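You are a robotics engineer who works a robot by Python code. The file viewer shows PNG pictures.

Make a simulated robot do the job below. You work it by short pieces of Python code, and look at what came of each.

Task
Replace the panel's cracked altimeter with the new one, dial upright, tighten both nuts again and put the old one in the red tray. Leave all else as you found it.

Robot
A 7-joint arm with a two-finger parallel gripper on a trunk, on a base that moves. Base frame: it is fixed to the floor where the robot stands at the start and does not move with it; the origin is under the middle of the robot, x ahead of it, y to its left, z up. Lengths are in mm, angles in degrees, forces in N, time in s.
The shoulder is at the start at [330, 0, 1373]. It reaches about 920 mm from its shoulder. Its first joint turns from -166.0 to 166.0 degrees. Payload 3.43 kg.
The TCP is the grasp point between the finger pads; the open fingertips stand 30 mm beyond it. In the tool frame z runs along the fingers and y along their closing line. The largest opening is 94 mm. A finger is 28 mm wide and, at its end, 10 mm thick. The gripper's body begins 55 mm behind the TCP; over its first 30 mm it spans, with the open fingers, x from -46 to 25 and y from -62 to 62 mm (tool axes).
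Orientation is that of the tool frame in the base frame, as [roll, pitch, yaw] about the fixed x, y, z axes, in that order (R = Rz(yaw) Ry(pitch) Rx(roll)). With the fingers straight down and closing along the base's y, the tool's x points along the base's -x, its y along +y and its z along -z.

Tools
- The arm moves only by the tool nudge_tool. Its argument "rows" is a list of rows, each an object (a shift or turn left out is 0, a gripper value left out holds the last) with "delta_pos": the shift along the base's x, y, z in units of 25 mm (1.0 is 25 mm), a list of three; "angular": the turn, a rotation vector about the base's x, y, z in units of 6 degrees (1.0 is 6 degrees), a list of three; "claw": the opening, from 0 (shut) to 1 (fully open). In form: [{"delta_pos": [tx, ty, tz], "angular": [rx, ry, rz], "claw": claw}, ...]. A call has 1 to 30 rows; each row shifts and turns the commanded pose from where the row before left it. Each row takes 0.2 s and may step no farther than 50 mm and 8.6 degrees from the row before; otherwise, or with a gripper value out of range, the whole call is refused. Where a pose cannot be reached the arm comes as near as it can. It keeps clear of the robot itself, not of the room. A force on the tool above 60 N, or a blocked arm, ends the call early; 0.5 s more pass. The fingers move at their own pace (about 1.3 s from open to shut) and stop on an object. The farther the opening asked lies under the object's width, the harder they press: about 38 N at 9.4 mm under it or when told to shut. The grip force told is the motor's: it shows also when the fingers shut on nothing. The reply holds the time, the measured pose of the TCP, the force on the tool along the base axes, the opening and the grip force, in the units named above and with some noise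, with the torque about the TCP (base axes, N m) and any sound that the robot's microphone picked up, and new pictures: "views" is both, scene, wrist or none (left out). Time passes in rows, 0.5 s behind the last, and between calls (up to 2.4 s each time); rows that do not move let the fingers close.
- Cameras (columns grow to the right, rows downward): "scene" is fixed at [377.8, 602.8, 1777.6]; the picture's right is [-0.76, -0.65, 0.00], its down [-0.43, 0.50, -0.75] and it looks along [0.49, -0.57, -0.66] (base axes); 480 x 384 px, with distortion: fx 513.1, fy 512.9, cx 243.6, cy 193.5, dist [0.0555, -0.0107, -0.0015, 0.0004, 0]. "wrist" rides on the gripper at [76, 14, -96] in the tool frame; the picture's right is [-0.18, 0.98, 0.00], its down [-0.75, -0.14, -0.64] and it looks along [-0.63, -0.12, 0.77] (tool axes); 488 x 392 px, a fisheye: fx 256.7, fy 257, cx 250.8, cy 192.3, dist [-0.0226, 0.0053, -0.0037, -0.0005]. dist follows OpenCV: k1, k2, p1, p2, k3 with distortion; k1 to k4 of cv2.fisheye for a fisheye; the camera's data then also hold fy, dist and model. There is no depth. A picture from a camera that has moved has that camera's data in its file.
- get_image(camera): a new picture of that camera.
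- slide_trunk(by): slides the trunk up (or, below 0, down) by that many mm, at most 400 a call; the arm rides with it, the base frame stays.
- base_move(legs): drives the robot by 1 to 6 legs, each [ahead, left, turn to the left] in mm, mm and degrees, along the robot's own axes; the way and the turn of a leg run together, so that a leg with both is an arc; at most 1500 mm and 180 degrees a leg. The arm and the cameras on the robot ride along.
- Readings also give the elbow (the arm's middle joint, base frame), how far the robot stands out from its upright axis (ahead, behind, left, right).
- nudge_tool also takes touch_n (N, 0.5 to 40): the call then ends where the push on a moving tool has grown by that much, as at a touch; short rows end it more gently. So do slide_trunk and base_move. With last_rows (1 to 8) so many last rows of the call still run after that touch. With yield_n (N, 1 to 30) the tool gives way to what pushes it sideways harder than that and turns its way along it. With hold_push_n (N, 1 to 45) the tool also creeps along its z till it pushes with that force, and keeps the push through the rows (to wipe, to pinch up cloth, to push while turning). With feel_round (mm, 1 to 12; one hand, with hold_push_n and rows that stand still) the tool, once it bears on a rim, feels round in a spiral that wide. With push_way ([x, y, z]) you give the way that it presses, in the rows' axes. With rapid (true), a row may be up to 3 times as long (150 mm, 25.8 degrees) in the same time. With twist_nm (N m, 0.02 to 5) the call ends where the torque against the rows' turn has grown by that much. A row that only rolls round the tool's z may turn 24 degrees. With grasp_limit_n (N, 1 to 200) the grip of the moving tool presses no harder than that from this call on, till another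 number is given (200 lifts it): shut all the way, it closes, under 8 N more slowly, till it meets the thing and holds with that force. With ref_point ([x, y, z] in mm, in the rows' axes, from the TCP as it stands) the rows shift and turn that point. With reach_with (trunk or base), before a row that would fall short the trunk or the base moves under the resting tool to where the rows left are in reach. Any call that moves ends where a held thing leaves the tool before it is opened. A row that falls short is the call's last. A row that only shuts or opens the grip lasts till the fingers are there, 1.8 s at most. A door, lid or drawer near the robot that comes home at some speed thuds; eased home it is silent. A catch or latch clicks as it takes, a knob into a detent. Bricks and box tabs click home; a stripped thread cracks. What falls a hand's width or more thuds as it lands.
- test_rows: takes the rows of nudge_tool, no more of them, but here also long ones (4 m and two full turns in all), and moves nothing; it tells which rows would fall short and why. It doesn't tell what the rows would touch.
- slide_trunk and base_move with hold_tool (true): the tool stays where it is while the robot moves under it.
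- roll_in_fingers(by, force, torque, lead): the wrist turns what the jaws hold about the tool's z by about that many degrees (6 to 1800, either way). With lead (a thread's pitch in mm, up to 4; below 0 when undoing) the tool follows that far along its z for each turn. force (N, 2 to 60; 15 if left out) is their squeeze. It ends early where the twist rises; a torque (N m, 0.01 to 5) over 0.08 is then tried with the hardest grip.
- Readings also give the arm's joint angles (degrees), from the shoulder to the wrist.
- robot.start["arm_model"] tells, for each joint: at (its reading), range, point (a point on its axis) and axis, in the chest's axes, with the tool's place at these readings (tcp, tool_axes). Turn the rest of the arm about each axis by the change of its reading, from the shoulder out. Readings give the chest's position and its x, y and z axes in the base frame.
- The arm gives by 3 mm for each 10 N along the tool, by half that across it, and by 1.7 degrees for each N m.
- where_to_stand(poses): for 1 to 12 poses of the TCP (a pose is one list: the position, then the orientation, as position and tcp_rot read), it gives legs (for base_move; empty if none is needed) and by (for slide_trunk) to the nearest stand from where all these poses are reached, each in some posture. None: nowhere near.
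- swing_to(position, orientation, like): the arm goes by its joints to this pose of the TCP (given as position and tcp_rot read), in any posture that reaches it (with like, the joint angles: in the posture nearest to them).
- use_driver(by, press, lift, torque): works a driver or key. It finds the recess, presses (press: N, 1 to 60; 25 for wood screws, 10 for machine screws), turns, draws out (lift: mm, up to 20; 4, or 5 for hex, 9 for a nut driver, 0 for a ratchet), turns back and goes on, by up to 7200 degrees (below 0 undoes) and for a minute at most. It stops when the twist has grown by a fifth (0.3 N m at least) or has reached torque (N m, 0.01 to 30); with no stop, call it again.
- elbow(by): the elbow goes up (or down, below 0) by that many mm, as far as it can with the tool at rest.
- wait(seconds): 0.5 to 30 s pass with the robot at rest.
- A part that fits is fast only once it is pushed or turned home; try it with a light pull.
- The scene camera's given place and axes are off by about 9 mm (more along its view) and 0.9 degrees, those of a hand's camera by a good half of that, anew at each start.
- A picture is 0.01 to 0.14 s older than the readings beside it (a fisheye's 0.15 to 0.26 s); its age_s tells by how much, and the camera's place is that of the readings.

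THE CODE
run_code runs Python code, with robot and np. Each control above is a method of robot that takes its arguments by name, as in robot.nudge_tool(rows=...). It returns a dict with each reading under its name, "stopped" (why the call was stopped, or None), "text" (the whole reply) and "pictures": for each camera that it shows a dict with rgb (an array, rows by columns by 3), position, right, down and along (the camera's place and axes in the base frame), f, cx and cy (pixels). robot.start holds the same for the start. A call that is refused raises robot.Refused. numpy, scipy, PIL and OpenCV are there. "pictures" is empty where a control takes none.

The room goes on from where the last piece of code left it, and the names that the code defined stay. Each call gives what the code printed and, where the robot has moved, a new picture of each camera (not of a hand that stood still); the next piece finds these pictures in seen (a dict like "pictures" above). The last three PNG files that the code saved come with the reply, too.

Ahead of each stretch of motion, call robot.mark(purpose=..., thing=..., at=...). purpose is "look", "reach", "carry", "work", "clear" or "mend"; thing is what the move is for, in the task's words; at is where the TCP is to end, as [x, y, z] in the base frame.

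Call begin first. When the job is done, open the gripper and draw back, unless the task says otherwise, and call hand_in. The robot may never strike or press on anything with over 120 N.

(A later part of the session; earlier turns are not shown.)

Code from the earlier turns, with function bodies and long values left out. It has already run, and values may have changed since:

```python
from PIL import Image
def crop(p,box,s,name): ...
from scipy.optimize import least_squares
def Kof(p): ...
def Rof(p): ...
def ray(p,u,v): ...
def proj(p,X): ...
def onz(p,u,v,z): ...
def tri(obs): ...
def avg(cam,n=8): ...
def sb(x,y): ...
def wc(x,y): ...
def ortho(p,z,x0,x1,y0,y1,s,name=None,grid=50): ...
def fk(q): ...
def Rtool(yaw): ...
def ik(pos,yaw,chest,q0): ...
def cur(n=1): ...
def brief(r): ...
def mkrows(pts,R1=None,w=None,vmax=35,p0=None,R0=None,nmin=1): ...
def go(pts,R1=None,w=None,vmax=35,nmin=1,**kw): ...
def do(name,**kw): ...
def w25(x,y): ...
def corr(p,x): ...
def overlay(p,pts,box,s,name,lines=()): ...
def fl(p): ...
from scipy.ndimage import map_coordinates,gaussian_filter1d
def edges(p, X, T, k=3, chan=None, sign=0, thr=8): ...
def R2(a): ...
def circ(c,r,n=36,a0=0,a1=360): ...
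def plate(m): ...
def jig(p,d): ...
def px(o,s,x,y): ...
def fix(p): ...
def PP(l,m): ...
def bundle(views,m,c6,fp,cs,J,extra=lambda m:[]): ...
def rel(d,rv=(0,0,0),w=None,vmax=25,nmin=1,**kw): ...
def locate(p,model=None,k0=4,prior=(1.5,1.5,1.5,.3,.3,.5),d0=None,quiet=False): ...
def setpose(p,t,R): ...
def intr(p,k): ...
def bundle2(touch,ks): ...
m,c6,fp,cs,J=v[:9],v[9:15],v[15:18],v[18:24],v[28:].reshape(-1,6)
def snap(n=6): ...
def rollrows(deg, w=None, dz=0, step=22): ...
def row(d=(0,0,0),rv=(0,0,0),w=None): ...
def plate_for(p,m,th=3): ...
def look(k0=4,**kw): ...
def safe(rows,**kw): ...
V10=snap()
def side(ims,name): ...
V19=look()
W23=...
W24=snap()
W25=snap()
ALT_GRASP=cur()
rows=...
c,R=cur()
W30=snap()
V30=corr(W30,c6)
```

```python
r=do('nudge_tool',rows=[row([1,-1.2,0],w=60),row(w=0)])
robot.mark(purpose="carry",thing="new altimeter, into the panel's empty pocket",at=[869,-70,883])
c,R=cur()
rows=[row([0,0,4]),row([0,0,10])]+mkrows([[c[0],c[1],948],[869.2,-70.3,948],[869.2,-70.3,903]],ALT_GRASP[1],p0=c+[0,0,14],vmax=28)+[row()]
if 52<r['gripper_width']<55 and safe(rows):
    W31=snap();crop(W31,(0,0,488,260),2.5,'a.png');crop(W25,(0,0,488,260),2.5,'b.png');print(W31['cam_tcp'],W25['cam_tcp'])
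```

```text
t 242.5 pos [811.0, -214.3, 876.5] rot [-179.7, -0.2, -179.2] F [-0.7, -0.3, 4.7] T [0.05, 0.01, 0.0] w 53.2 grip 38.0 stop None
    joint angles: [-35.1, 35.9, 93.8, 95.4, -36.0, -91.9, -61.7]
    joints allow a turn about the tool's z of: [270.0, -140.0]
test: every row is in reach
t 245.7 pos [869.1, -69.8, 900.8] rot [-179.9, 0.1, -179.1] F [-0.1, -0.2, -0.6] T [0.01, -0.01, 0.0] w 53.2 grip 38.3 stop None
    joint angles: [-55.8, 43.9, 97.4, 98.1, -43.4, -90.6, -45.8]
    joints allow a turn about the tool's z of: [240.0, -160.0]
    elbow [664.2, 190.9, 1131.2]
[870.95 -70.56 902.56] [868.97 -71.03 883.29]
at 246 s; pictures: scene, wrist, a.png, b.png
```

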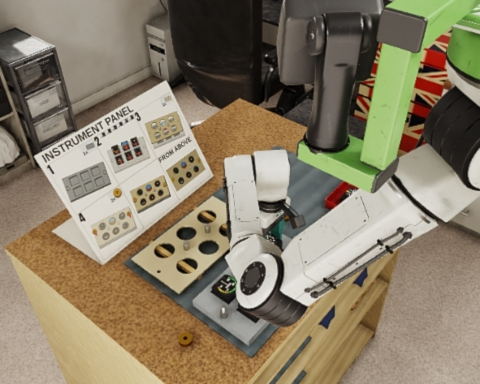

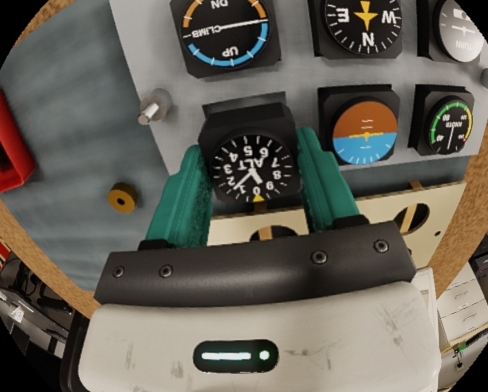

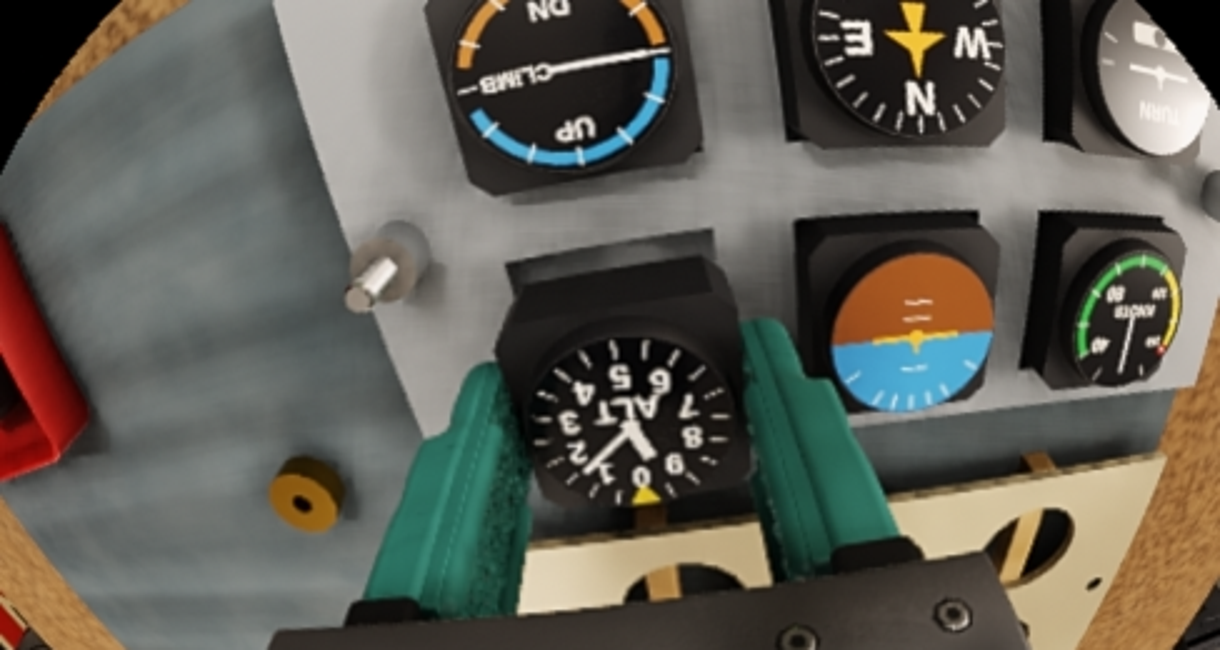

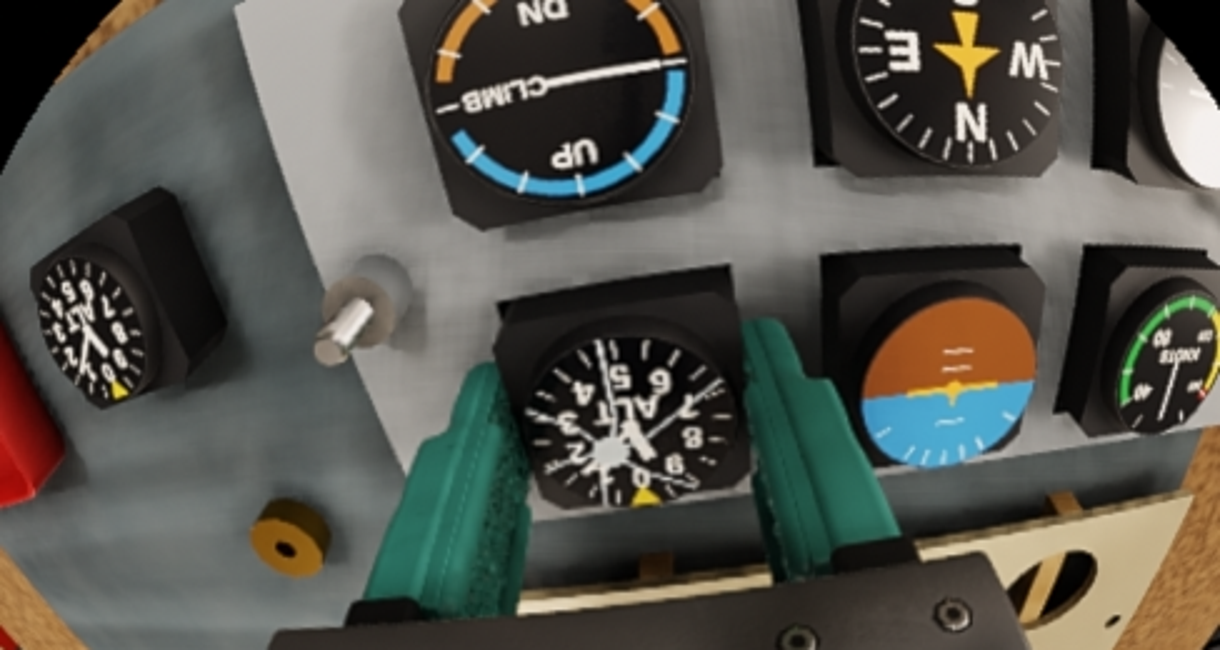

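```python
from scipy.ndimage import gaussian_filter
ZB=848.5
def basemodel(zb=ZB,ph=27.7):
    X=[];T=[]
    def seg(a,b,t,n):
        X.append(np.linspace(a,b,n));T.append(np.tile(t,(n,1)))
    z=zb-m[2]
    seg([-75,-m[5],z],[-20,-m[5],z],[0,-1,0],12);seg([35,-m[5],z],[75,-m[5],z],[0,-1,0],8)
    seg([-75,m[5],z],[-20,m[5],z],[0,1,0],12);seg([35,m[5],z],[75,m[5],z],[0,1,0],8)
    seg([m[4],45,z],[m[4],62,z],[1,0,0],8);seg([m[4],125,z],[m[4],142,z],[1,0,0],4);seg([m[4],-142,z],[m[4],-115,z],[1,0,0],4)
    for j in(-1,0,1):
        seg([m[6]/2-ph,j*m[7]-22,z],[m[6]/2-ph,j*m[7]+22,z],[1,0,0],12)
    for j in(0,1):
        for i in(-.5,.5): seg([i*m[6]-22,j*m[7]-ph,z],[i*m[6]+22,j*m[7]-ph,z],[0,1,0],12)
    R=R2(m[3]);return np.vstack(X)@R.T+m[:3],np.vstack(T)@R.T
def disc(c,r,s=1.):
    g=np.mgrid[-r:r+.01:s,-r:r+.01:s].reshape(2,-1).T;g=g[np.hypot(*g.T)<r];return np.c_[g,np.zeros(len(g))]+c
def photo(ref,p,patches,d0=np.zeros(6),prior=(2,2,2,.2,.2,.5),sigs=(2.5,1.2,.7)):
    d=np.array(d0,float)
    for sg in sigs:
        A=gaussian_filter(ref['rgb'].astype(float),(sg,sg,0));B=gaussian_filter(p['rgb'].astype(float),(sg,sg,0))
        def samp(I,q,X):
            uv=proj(q,X);v=np.array([map_coordinates(I[...,k],[uv[:,1],uv[:,0]],order=1) for k in range(3)]).ravel();return (v-v.mean())/v.std()
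        PS=[]
        for X in patches:
            ok=np.ones(len(X),bool)
            for q in(ref,jig(p,d)):
                uv=proj(q,X);ok&=(uv[:,1]>6)&(uv[:,0]>6)&(uv[:,0]<481)&(np.hypot(uv[:,0]-250.8,uv[:,1]-192.3)<265)
            if ok.sum()>50:PS.append(X[ok])
        a=np.concatenate([samp(A,ref,X) for X in PS])
        s=least_squares(lambda d:np.r_[np.concatenate([samp(B,jig(p,d),X) for X in PS])-a,d/np.array(prior)],d,loss='soft_l1',diff_step=None,x_scale=[1,1,1,.3,.3,.3]);d=s.x
    q=jig(p,d);print('photo',q['tcp'],q['R'].as_euler('xyz',degrees=True),'d',d,'rms',np.sqrt(np.mean(s.fun**2)).round(2));return q
V25=locate(W25,basemodel());V31=locate(W31,basemodel());V23=locate(W23,basemodel());V24=locate(W24,basemodel())
pat=[disc(PP([i*m[6],j*m[7],0],m),24.5) for i,j in((-.5,-1),(-.5,0),(.5,0),(.5,1))]
q=photo(V25,corr(W31,c6),pat);print(q['tcp']-V25['tcp'])
overlay(V31,basemodel()[0],(0,0,488,260),2.5,'a.png')
```

```text
located [868.4  -69.83 883.02] [-179.87   -0.1  -179.24] d [-0.8   0.27  0.22 -0.03  0.1  -0.04] n 94 rms 0.27
located [869.96 -68.7  905.37] [-179.9     0.19 -179.29] d [ 0.86  1.1   4.57  0.01 -0.09 -0.19] n 104 rms 0.4
located [870.1  -69.08 922.53] [-179.86    0.02 -179.25] d [-0.2   1.12  1.13 -0.04 -0.02 -0.05] n 108 rms 0.29
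located [868.39 -69.48 886.59] [-179.79   -0.06 -179.25] d [-1.01  0.32  3.99 -0.11  0.06 -0.05] n 95 rms 0.4
photo [869.98 -68.7  905.81] [-179.93    0.17 -179.3 ] d [ 0.88  1.1   5.01  0.03 -0.07 -0.2 ] rms 0.1
[ 1.58  1.13 22.79]
at 246 s; pictures: a.png
```

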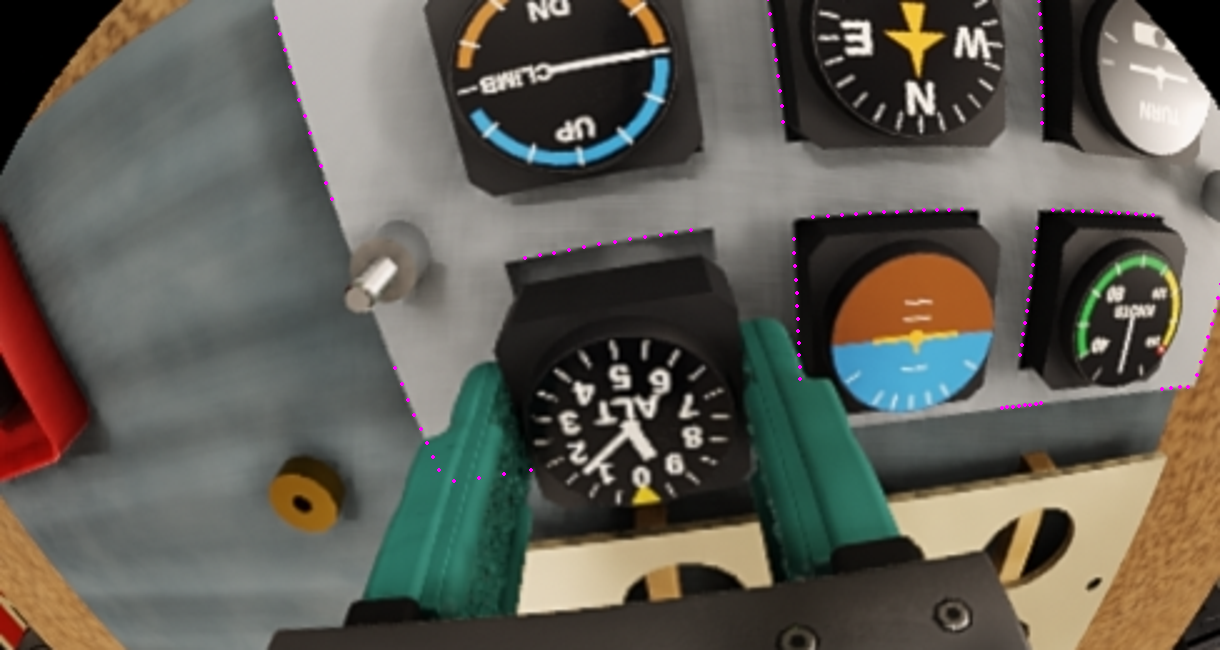

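```python
def settle(): return do('wait',seconds=0.5)
settle();W31=snap();V31=locate(W31,basemodel());q=photo(V25,corr(W31,c6),pat,d0=[1,1,0,0,0,0])
def tip(q,z): return q['tcp']+q['R'].apply([0,0,z])
print(tip(q,40)-tip(V25,40),tip(V31,40)-tip(V25,40))
ortho(V25,862.5,835,905,-105,-35,8,'a.png',10);A=Image.open('a.png').copy();Q=dict(V25);Q['rgb']=W31['rgb'];ortho(Q,862.5,835,905,-105,-35,8,'a.png',10);side([A.point(lambda v:255*(v/255)**.6),Image.open('a.png').point(lambda v:255*(v/255)**.6)],'a.png')
```

```text
t 246.2 pos [869.2, -69.8, 901.1] rot [-180.0, 0.1, -179.1] F [0.1, 0.2, -1.9] T [0.0, 0.01, 0.02] w 53.2 grip 37.5 stop None
    mean force: [-0.12, -0.14, -1.09]
    joint angles: [-55.8, 44.0, 97.4, 98.2, -43.4, -90.6, -45.9]
located [870.19 -68.27 901.57] [-179.95    0.2  -179.22] d [ 0.99  1.53  0.47 -0.04 -0.1  -0.12] n 102 rms 0.29
photo [870.14 -68.23 902.01] [-179.93    0.2  -179.26] d [ 0.94  1.57  0.91 -0.07 -0.1  -0.16] rms 0.09
[ 1.94  1.64 18.99] [ 2.    1.62 18.55]
at 246 s; pictures: scene, wrist, a.png
```

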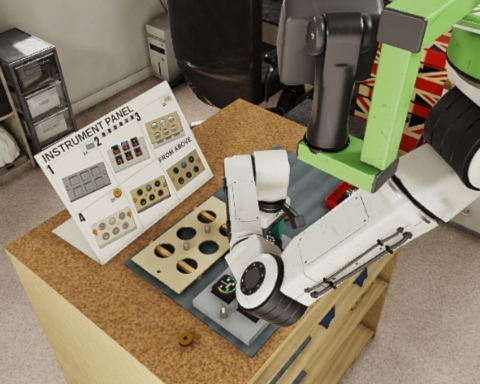

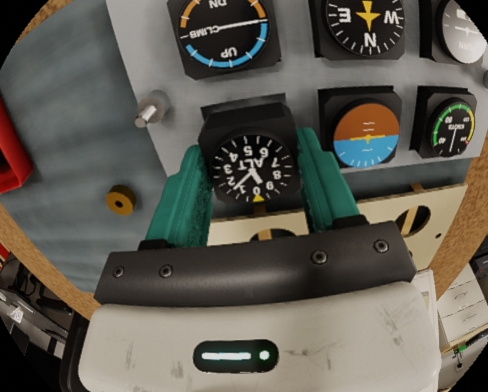

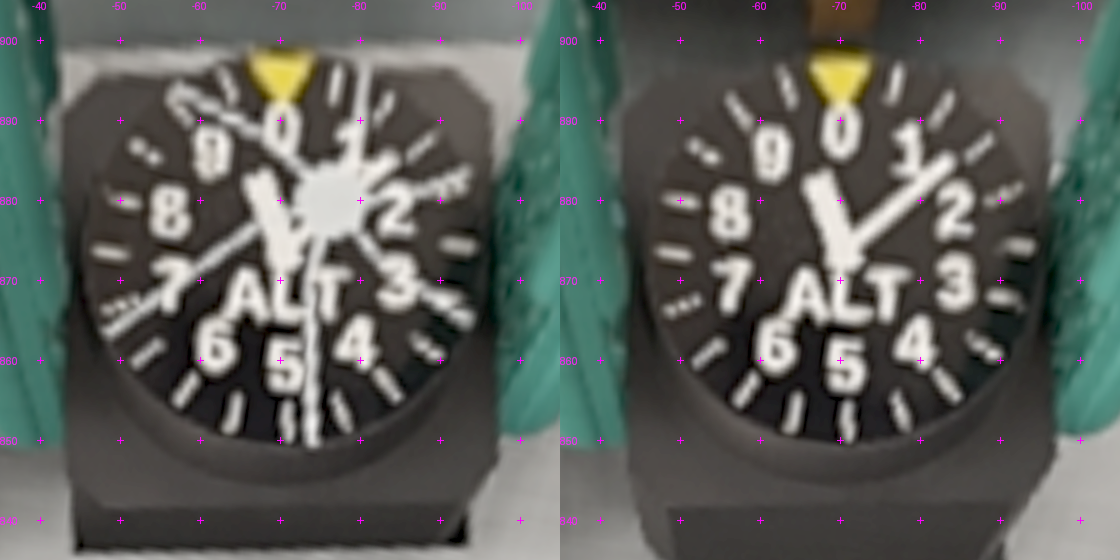

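```python
do('nudge_tool',rows=[row([-1.1,-0.8,-2])]*2+[row()]*2)
W32=snap();V32=locate(W32,basemodel());print(tip(V32,40)-tip(V25,40))
```

```text
t 247.1 pos [866.9, -71.6, 897.7] rot [-180.0, 0.1, -179.1] F [0.0, -0.1, -1.3] T [-0.01, -0.03, 0.02] w 53.2 grip 37.9 stop None
    mean force: [-0.23, -0.19, -0.81]
    joint angles: [-55.8, 44.1, 98.5, 98.0, -43.4, -89.7, -46.5]
    joints allow a turn about the tool's z of: [240.0, -160.0]
located [866.52 -70.33 897.6 ] [-179.91    0.21 -179.26] d [-0.38  1.27 -0.1  -0.08 -0.11 -0.16] n 99 rms 0.3
[-1.66 -0.47 14.59]
at 247 s; pictures: scene, wrist
```

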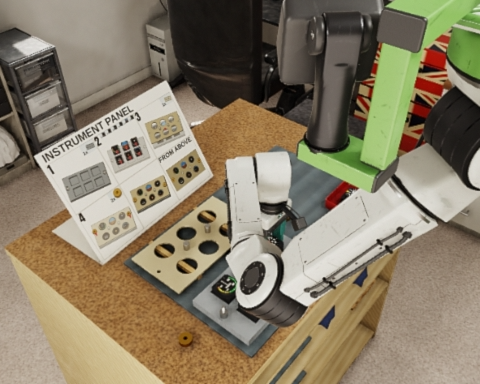

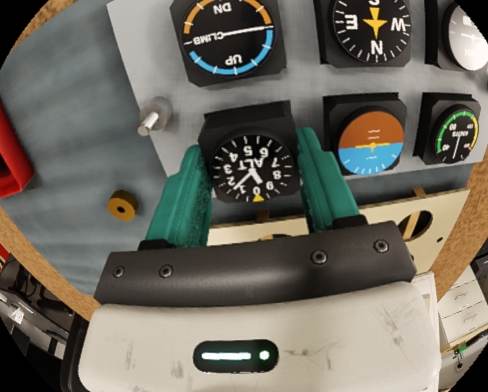

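```python
do('nudge_tool',rows=[row([1.0,0.3,-1])]+[row([0,0,-2])]*9,touch_n=4)
settle();W33=snap();V33=locate(W33,basemodel());print(tip(V33,40)-tip(V25,40));crop(W33,(130,60,400,240),4,'a.png')
```

```text
t 249.5 pos [868.9, -71.1, 883.5] rot [-180.0, 0.1, -179.1] F [-1.6, -0.4, -1.6] T [0.02, 0.03, -0.01] w 53.2 grip 38.0 stop stopped in row 10: the force on the tool changed by as much as was asked; the commanded pose now lies on the row's line, as far along as the tool got
    joint angles: [-55.6, 43.3, 98.8, 95.9, -42.6, -88.2, -45.5]
    joints allow a turn about the tool's z of: [240.0, -160.0]
    stopped in row 10: the force on the tool changed by as much as was asked; the commanded pose now lies on the row's line, as far along as the tool got
t 250.0 pos [868.9, -71.0, 883.5] rot [-180.0, 0.0, -179.1] F [-1.8, 0.5, -1.5] T [0.0, 0.01, -0.01] w 53.2 grip 38.3 stop None
    mean force: [-0.22, -0.39, -1.31]
    joint angles: [-55.6, 43.3, 98.8, 95.9, -42.6, -88.2, -45.5]
located [868.73 -70.15 883.76] [-179.94    0.11 -179.29] d [-0.17  0.85  0.26 -0.06 -0.11 -0.19] n 95 rms 0.29
[ 0.48 -0.27  0.74]
at 250 s; pictures: scene, wrist, a.png
```

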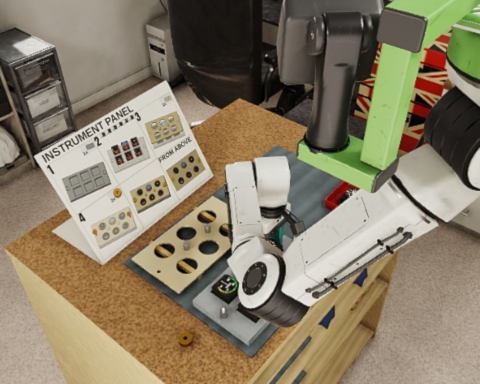

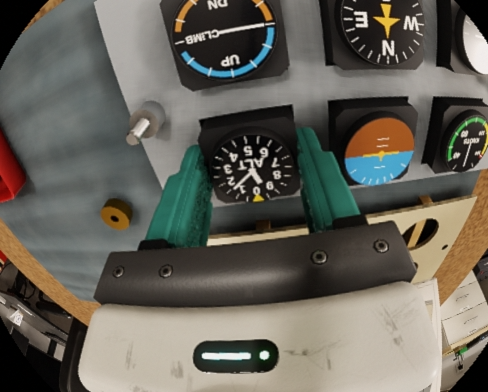

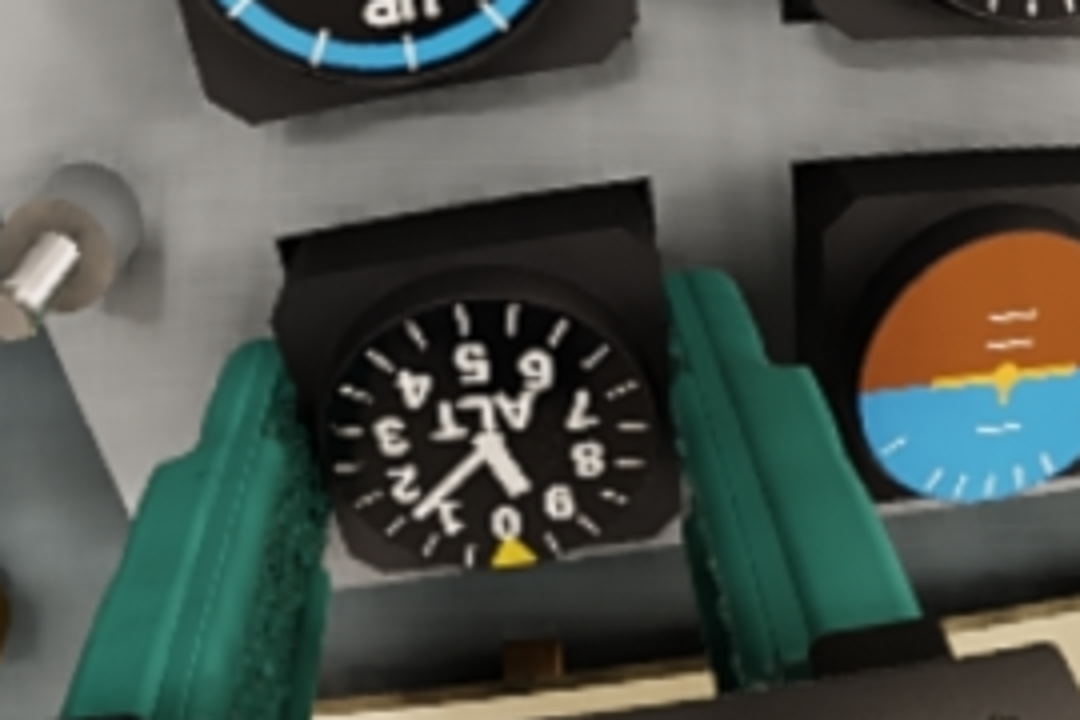

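```python
do('nudge_tool',rows=[row([0,0,-2]),row(),row()])
robot.mark(purpose="clear",thing="new altimeter",at=[869,-70,920])
do('nudge_tool',rows=[row([0,0,1.5],w=66),row()])
W34=snap();V34=locate(W34,basemodel());ortho(V34,862.5,790,920,-140,40,6.5,'b.png',10)
robot.mark(purpose="reach",thing="face plate, by its two posts",at=[1029,10,877])
c,R=cur()
rows=[row([0,0,4]),row([0,0,9]),row([0,0,12])]+mkrows([[c[0],c[1],925],[1029,10,925],[1029,10,906]],Rtool(180.8),p0=c+[0,0,25],w=94)+[row()]*2
if safe(rows):
    W35=snap();m2=m.copy();m2[:3]=[1030,11,846]
    V35=locate(W35,plate_for(W35,m2),k0=7);overlay(V35,plate_for(V35,m2)[0],(0,0,488,260),2.5,'a.png',fl(V35))
```

```text
t 250.7 pos [868.8, -71.0, 883.5] rot [-179.9, 0.1, -179.1] F [1.2, 1.5, 2.7] T [-0.03, 0.04, -0.03] w 53.2 grip 37.9 stop None
    mean force: [0.71, 1.05, 2.67]
    joint angles: [-55.6, 43.2, 98.8, 95.9, -42.6, -88.1, -45.5]
    joints allow a turn about the tool's z of: [240.0, -160.0]
t 251.4 pos [867.9, -72.0, 884.2] rot [-179.9, 0.1, -179.1] F [-0.7, 0.0, -0.6] T [-0.01, -0.01, 0.02] w 66.2 grip 0.0 stop None
    joint angles: [-55.6, 43.2, 98.9, 96.0, -42.5, -88.1, -45.6]
    joints allow a turn about the tool's z of: [240.0, -160.0]
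located [868.15 -70.7  883.61] [-179.78    0.14 -179.26] d [ 0.25  1.3  -0.59 -0.12 -0.04 -0.16] n 94 rms 0.29
test: every row is in reach
t 254.5 pos [1028.0, 10.0, 905.0] rot [179.8, -0.4, -179.3] F [-0.8, -0.5, -0.3] T [0.01, -0.03, 0.01] w 94.0 grip 0.1 stop None
    mean force: [0.22, -0.33, 0.02]
    joint angles: [-39.5, 52.6, 79.2, 62.6, -52.0, -81.8, -23.0]
    joints allow a turn about the tool's z of: [200.0, -160.0]
    elbow [743.3, 165.6, 1180.3]
located [1028.18   11.61  905.74] [ 179.9    -0.1  -179.29] d [ 0.18  1.61  0.74 -0.1  -0.3   0.01] n 223 rms 0.62
at 254 s; pictures: scene, wrist, b.png, a.png
```

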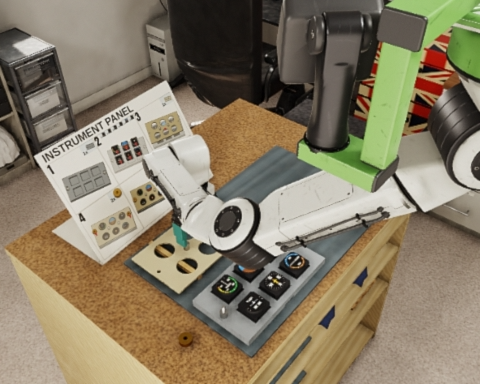

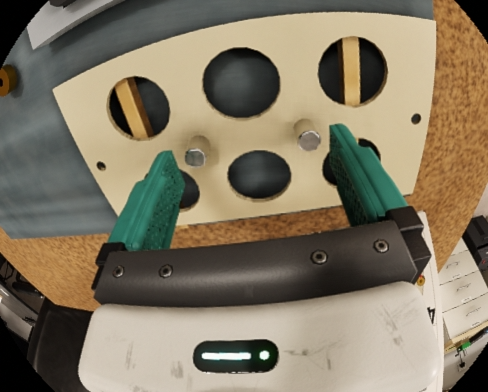

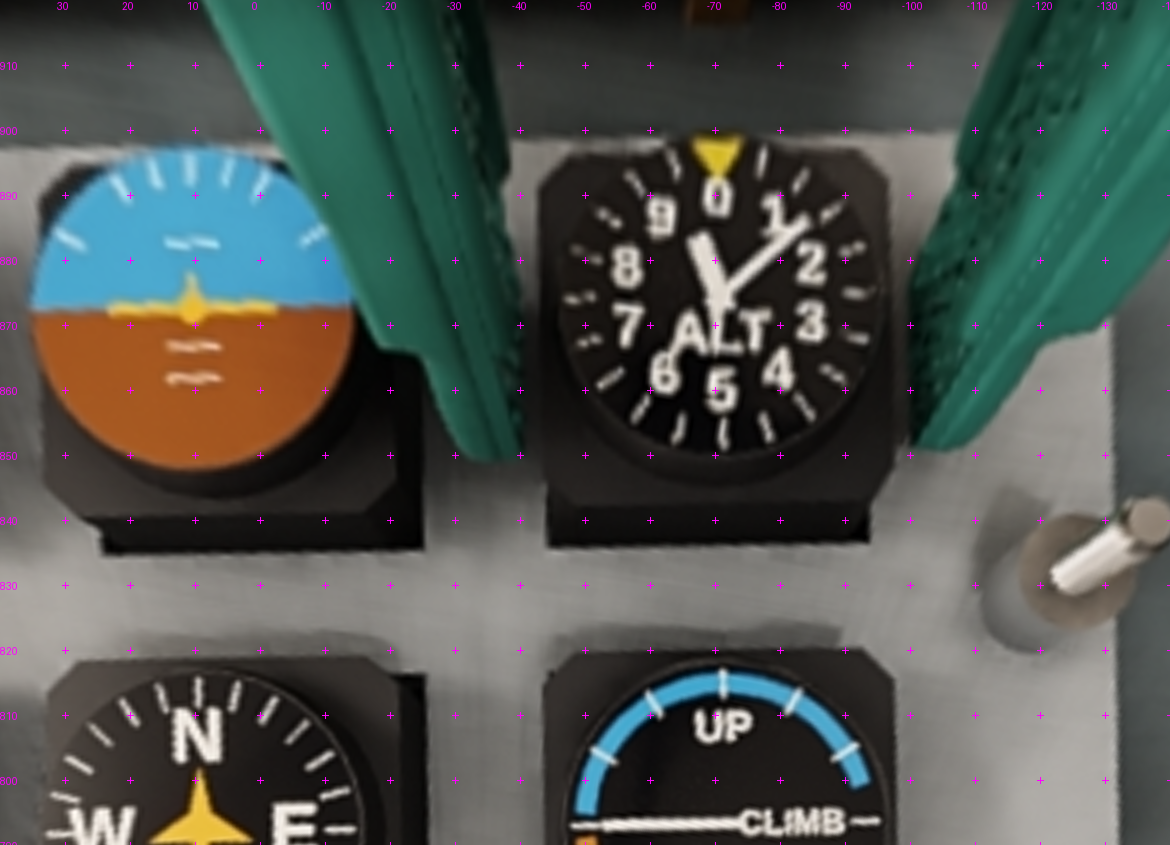

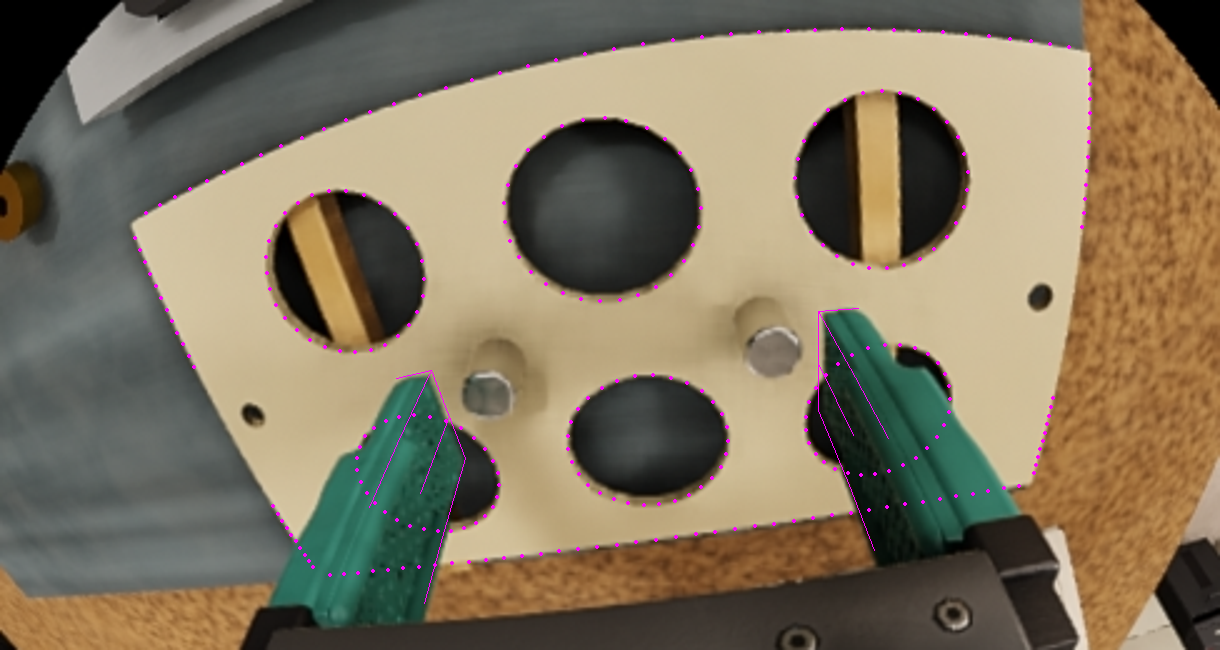

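```python
r=do('nudge_tool',rows=[row([1.3,-0.6,-3.5],[0,-0.2,0])]+[row([0,0,-4.8])]*5,touch_n=4)
if not r['stopped']:
    r=do('nudge_tool',rows=[row(w=0)])
def plate_open(p,m,th=3):
    X,T=plate(m);X=X.copy();vis=((p['position']-X)*T).sum(1)>0;return X[~vis],T[~vis]
W36=snap();V36=locate(W36,plate_open(W36,m2));overlay(V36,plate_open(V36,m2)[0],(0,0,488,260),2.5,'a.png',fl(V36))
```

```text
t 256.2 pos [1030.8, 10.1, 878.4] rot [179.9, 0.2, -179.2] F [0.4, -0.1, -0.6] T [-0.04, -0.02, 0.0] w 94.0 grip 0.1 stop None
    joint angles: [-37.7, 51.7, 79.9, 58.0, -52.1, -77.8, -21.6]
    joints allow a turn about the tool's z of: [200.0, -160.0]
t 257.6 pos [1031.3, 10.4, 878.0] rot [180.0, 0.2, -179.2] F [-0.4, -0.4, -0.1] T [-0.04, -0.01, 0.02] w 91.1 grip 37.9 stop None
    mean force: [-0.06, 0.15, 0.08]
    joint angles: [-37.7, 51.7, 79.8, 57.8, -52.1, -77.7, -21.4]
    joints allow a turn about the tool's z of: [200.0, -160.0]
located [1030.99   10.78  878.98] [ 179.81   -0.01 -179.27] d [-0.31  0.38  0.98  0.18  0.22 -0.07] n 132 rms 0.46
at 258 s; pictures: scene, wrist, a.png
```

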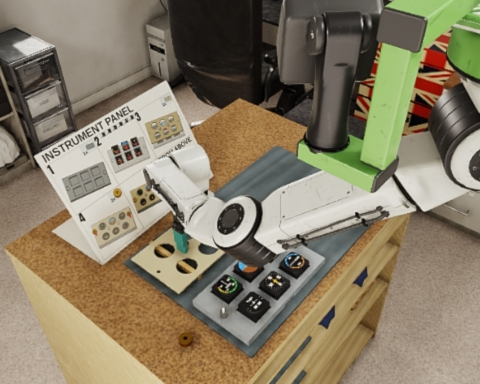

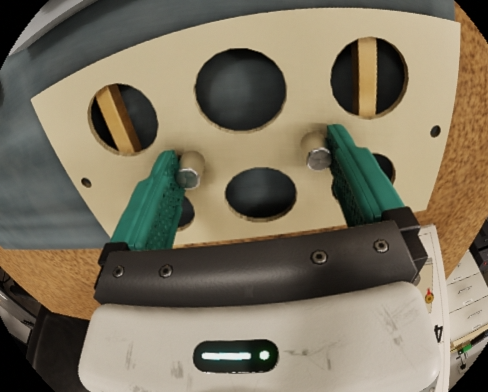

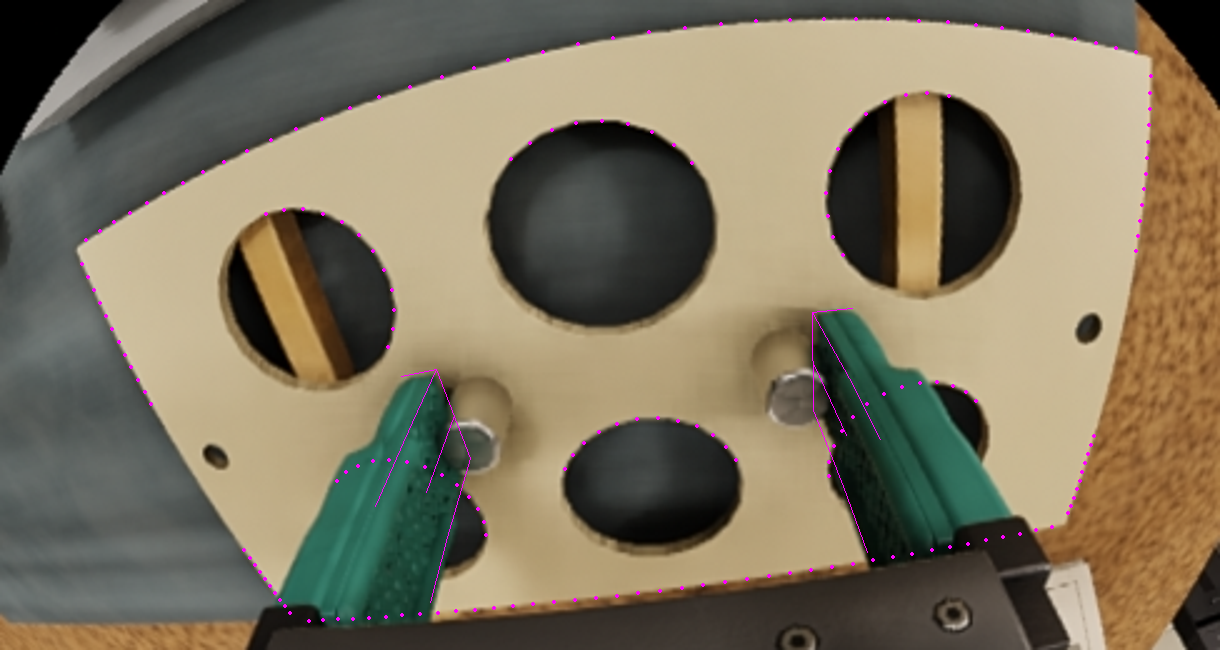

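```python
robot.mark(purpose="carry",thing="face plate, back onto the panel's studs",at=[831,5,900])
c,R=cur()
rows=[row([0,0,4]),row([0,0,10])]+mkrows([[c[0],c[1],942],[831,4.8,942],[831,4.8,922]],Rtool(180.8),p0=c+[0,0,14],vmax=26)+[row()]*2
def vismask(q,X,mp):
    # points X seen through the windows of a plate with pose mp
    ok=np.ones(len(X),bool)
    for z in(mp[2],mp[2]-3):
        o=q['position'];H=o+(X-o)*((z-o[2])/(X[:,2]-o[2]))[:,None]
        d=np.min([np.linalg.norm((H-PP([i*mp[6],j*mp[7],0],mp))[:,:2],axis=1) for i in(-.5,.5) for j in(-1,0,1)],0);ok&=d<21.5
    return X[ok]
def platecheck(d0=(0,1,0,0,0,0)):
    p=snap();q=jig(corr(p,c6),np.array(d0,float));mp=m.copy();mp[:3]=q['tcp']-[1,-.2,33]
    g=locate(p,plate_open(p,mp),d0=d0)
    pat=[vismask(g,disc(PP([i*m[6],j*m[7],0],m),23.5,.7),mp) for i,j in((-.5,-1),(-.5,0),(-.5,1),(.5,0))]
    q=photo(V19,corr(p,c6),pat,d0=d0,sigs=(2,1.2,.8),prior=(2,2,1,.1,.1,.4))
    Rq=q['R']*g['R'].inv()
    for n,l in(('R',[0,-131.3,0]),('L',[0,131.3,0]),('near',[-80,0,0]),('far',[80,0,0])):
        print(n,'offset',q['tcp']+Rq.apply(PP(l,mp)-g['tcp'])-PP(l,m))
    overlay(q,np.vstack([x[::25] for x in pat]),(0,0,488,260),2.5,'a.png');return q
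if safe(rows): V37=platecheck()
```

```text
test: every row is in reach
t 261.1 pos [829.5, 3.5, 921.3] rot [179.9, 0.1, -179.2] F [-0.8, -0.2, -1.5] T [-0.03, 0.0, -0.01] w 91.1 grip 37.8 stop None
    mean force: [0.21, -0.06, -2.16]
    joint angles: [-73.0, 47.0, 104.8, 108.2, -44.9, -92.1, -40.9]
    joints allow a turn about the tool's z of: [250.0, -170.0]
    elbow [602.0, 245.5, 1141.4]
located [829.47   4.5  921.25] [ 179.82    0.01 -179.26] d [-0.03  1.   -0.05  0.07  0.09 -0.06] n 132 rms 0.4
photo [828.97   4.46 922.24] [ 179.76    0.32 -179.25] d [-0.53  0.96  0.94  0.14 -0.22 -0.05] rms 0.36
R offset [-1.75 -1.39 22.01]
L offset [-1.82 -1.4  22.29]
near offset [-1.79 -1.42 21.72]
far offset [-1.79 -1.37 22.59]
at 261 s; pictures: scene, wrist, a.png
```

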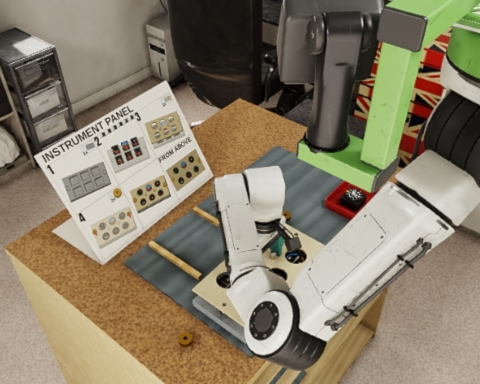

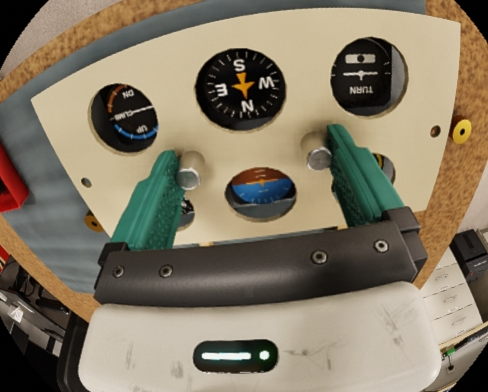

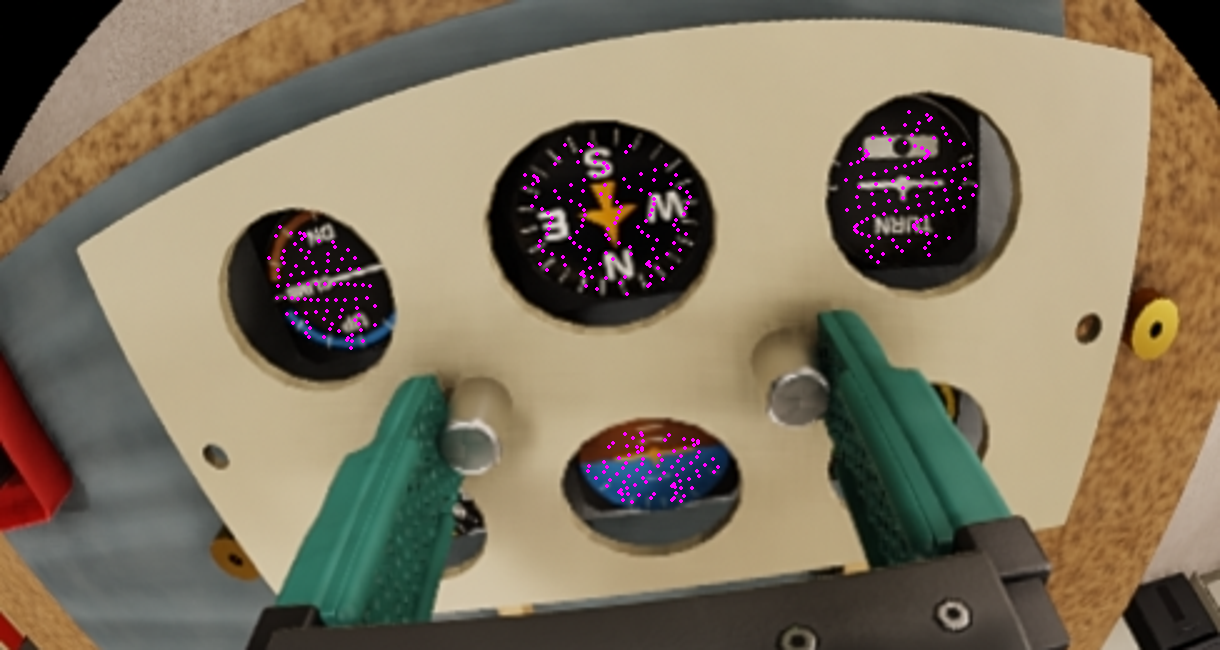

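```python
r=do('nudge_tool',rows=[row([1.4,1.3,-1.5],[0,0.15,0])]+[row([0,0,-2])]*12,touch_n=4)
settle();V38=platecheck()
```

```text
t 264.4 pos [832.7, 5.5, 901.3] rot [180.0, 0.1, -179.2] F [0.0, 1.2, -1.3] T [0.0, 0.03, -0.01] w 91.1 grip 38.0 stop stopped in row 13: the force on the tool changed by as much as was asked; the commanded pose now lies on the row's line, as far along as the tool got
    joint angles: [-73.3, 46.0, 106.1, 105.4, -43.6, -89.6, -39.4]
    joints allow a turn about the tool's z of: [250.0, -170.0]
    stopped in row 13: the force on the tool changed by as much as was asked; the commanded pose now lies on the row's line, as far along as the tool got
t 264.9 pos [832.7, 5.5, 901.3] rot [180.0, 0.1, -179.2] F [0.6, 0.1, -2.2] T [0.04, 0.01, -0.03] w 91.1 grip 37.4 stop None
    mean force: [-0.02, -0.22, -1.81]
    joint angles: [-73.3, 46.0, 106.1, 105.4, -43.6, -89.5, -39.4]
located [832.83   6.52 901.16] [ 179.85   -0.02 -179.25] d [ 0.13  1.02 -0.14  0.15  0.12 -0.05] n 133 rms 0.4
photo [831.73   6.34 899.82] [ 179.82   -0.07 -179.29] d [-0.97  0.84 -1.48  0.18  0.18 -0.09] rms 0.09
R offset [ 0.51  0.44 -0.24]
L offset [ 0.69  0.45 -0.09]
near offset [ 0.6   0.5  -0.09]
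far offset [ 0.6   0.39 -0.24]
at 265 s; pictures: scene, wrist, a.png
```

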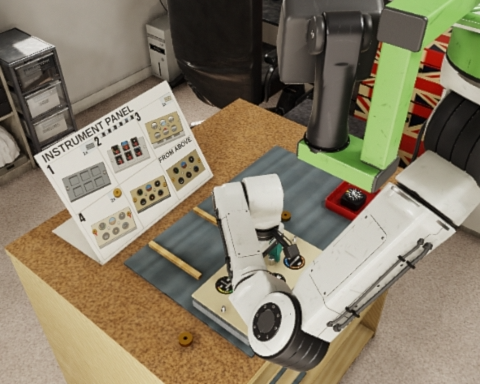

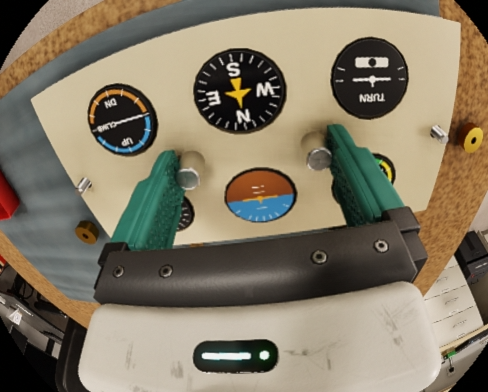

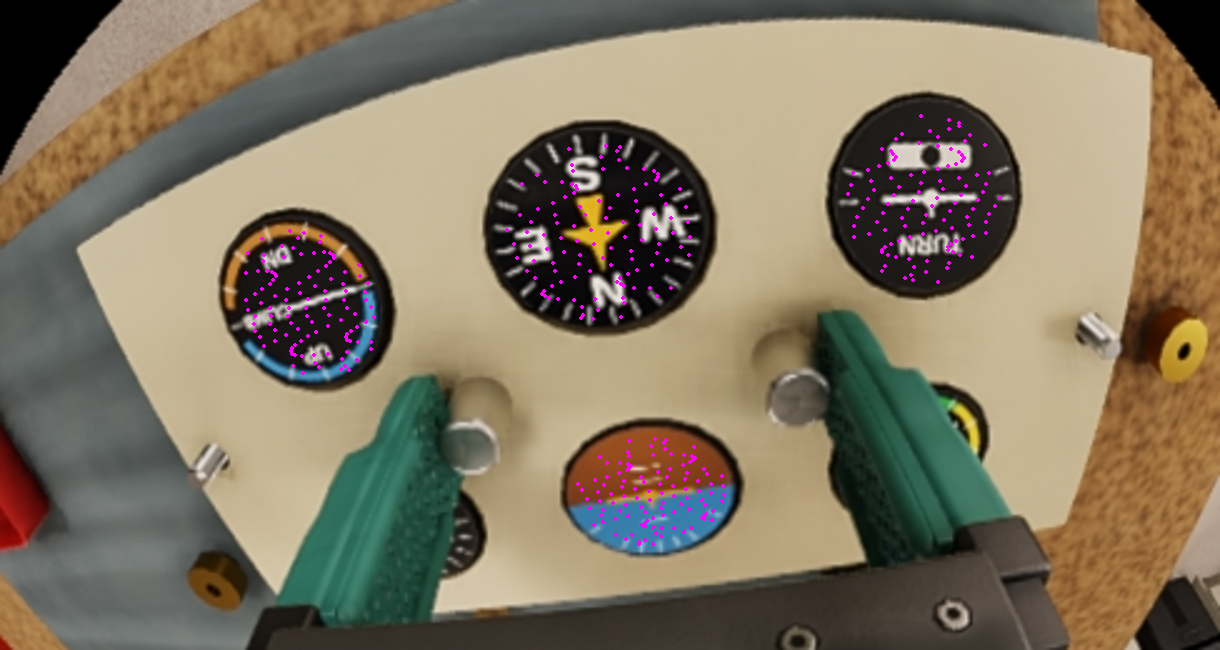

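```python
robot.mark(purpose="clear",thing="face plate",at=[832,5,935])
r=do('nudge_tool',rows=[row([0,0,-0.7],w=94),row(),row()])
if r['gripper_width']>93:
    robot.mark(purpose="reach",thing="right nut",at=[915.5,-204,865])
    c,R=cur()
    rows=[row([0,0,3]),row([0,0,7]),row([0,0,12])]+mkrows([[c[0],c[1],940],[915.5,-204,940],[915.5,-204,888]],Rtool(-150),p0=c+[0,0,22])+[row()]*2
    for x in rows[6:]:x['claw']=46/94
    if safe(rows):
        W39=snap();V39=corr(W39,c6);overlay(V39,[],(0,0,488,260),2.5,'a.png',fl(V39));ortho(V39,846,880,950,-240,-170,10,'b.png',10);A=Image.open('b.png').copy()
        ortho(corr(V10,c6),846,880,950,-240,-170,10,'b.png',10);side([A,Image.open('b.png').copy()],'b.png')
```

```text
t 265.7 pos [832.4, 4.8, 901.0] rot [180.0, 0.1, -179.2] F [-0.1, -0.2, 1.2] T [0.01, -0.05, 0.01] w 93.8 grip 0.1 stop None
    mean force: [0.41, 0.02, 0.45]
    joint angles: [-73.3, 46.0, 106.2, 105.4, -43.5, -89.5, -39.5]
    joints allow a turn about the tool's z of: [250.0, -170.0]
test: every row is in reach
t 269.0 pos [914.5, -202.7, 887.6] rot [179.8, -0.1, -150.1] F [0.7, -0.3, 0.2] T [-0.03, 0.02, -0.03] w 45.6 grip 0.0 stop None
    mean force: [0.37, -0.17, -0.51]
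    joint angles: [-24.2, 36.9, 72.9, 80.0, -35.2, -92.3, -76.0]
    joints allow a turn about the tool's z of: [270.0, -110.0]
    elbow [718.0, 64.5, 1113.3]
at 269 s; pictures: scene, wrist, a.png, b.png
```

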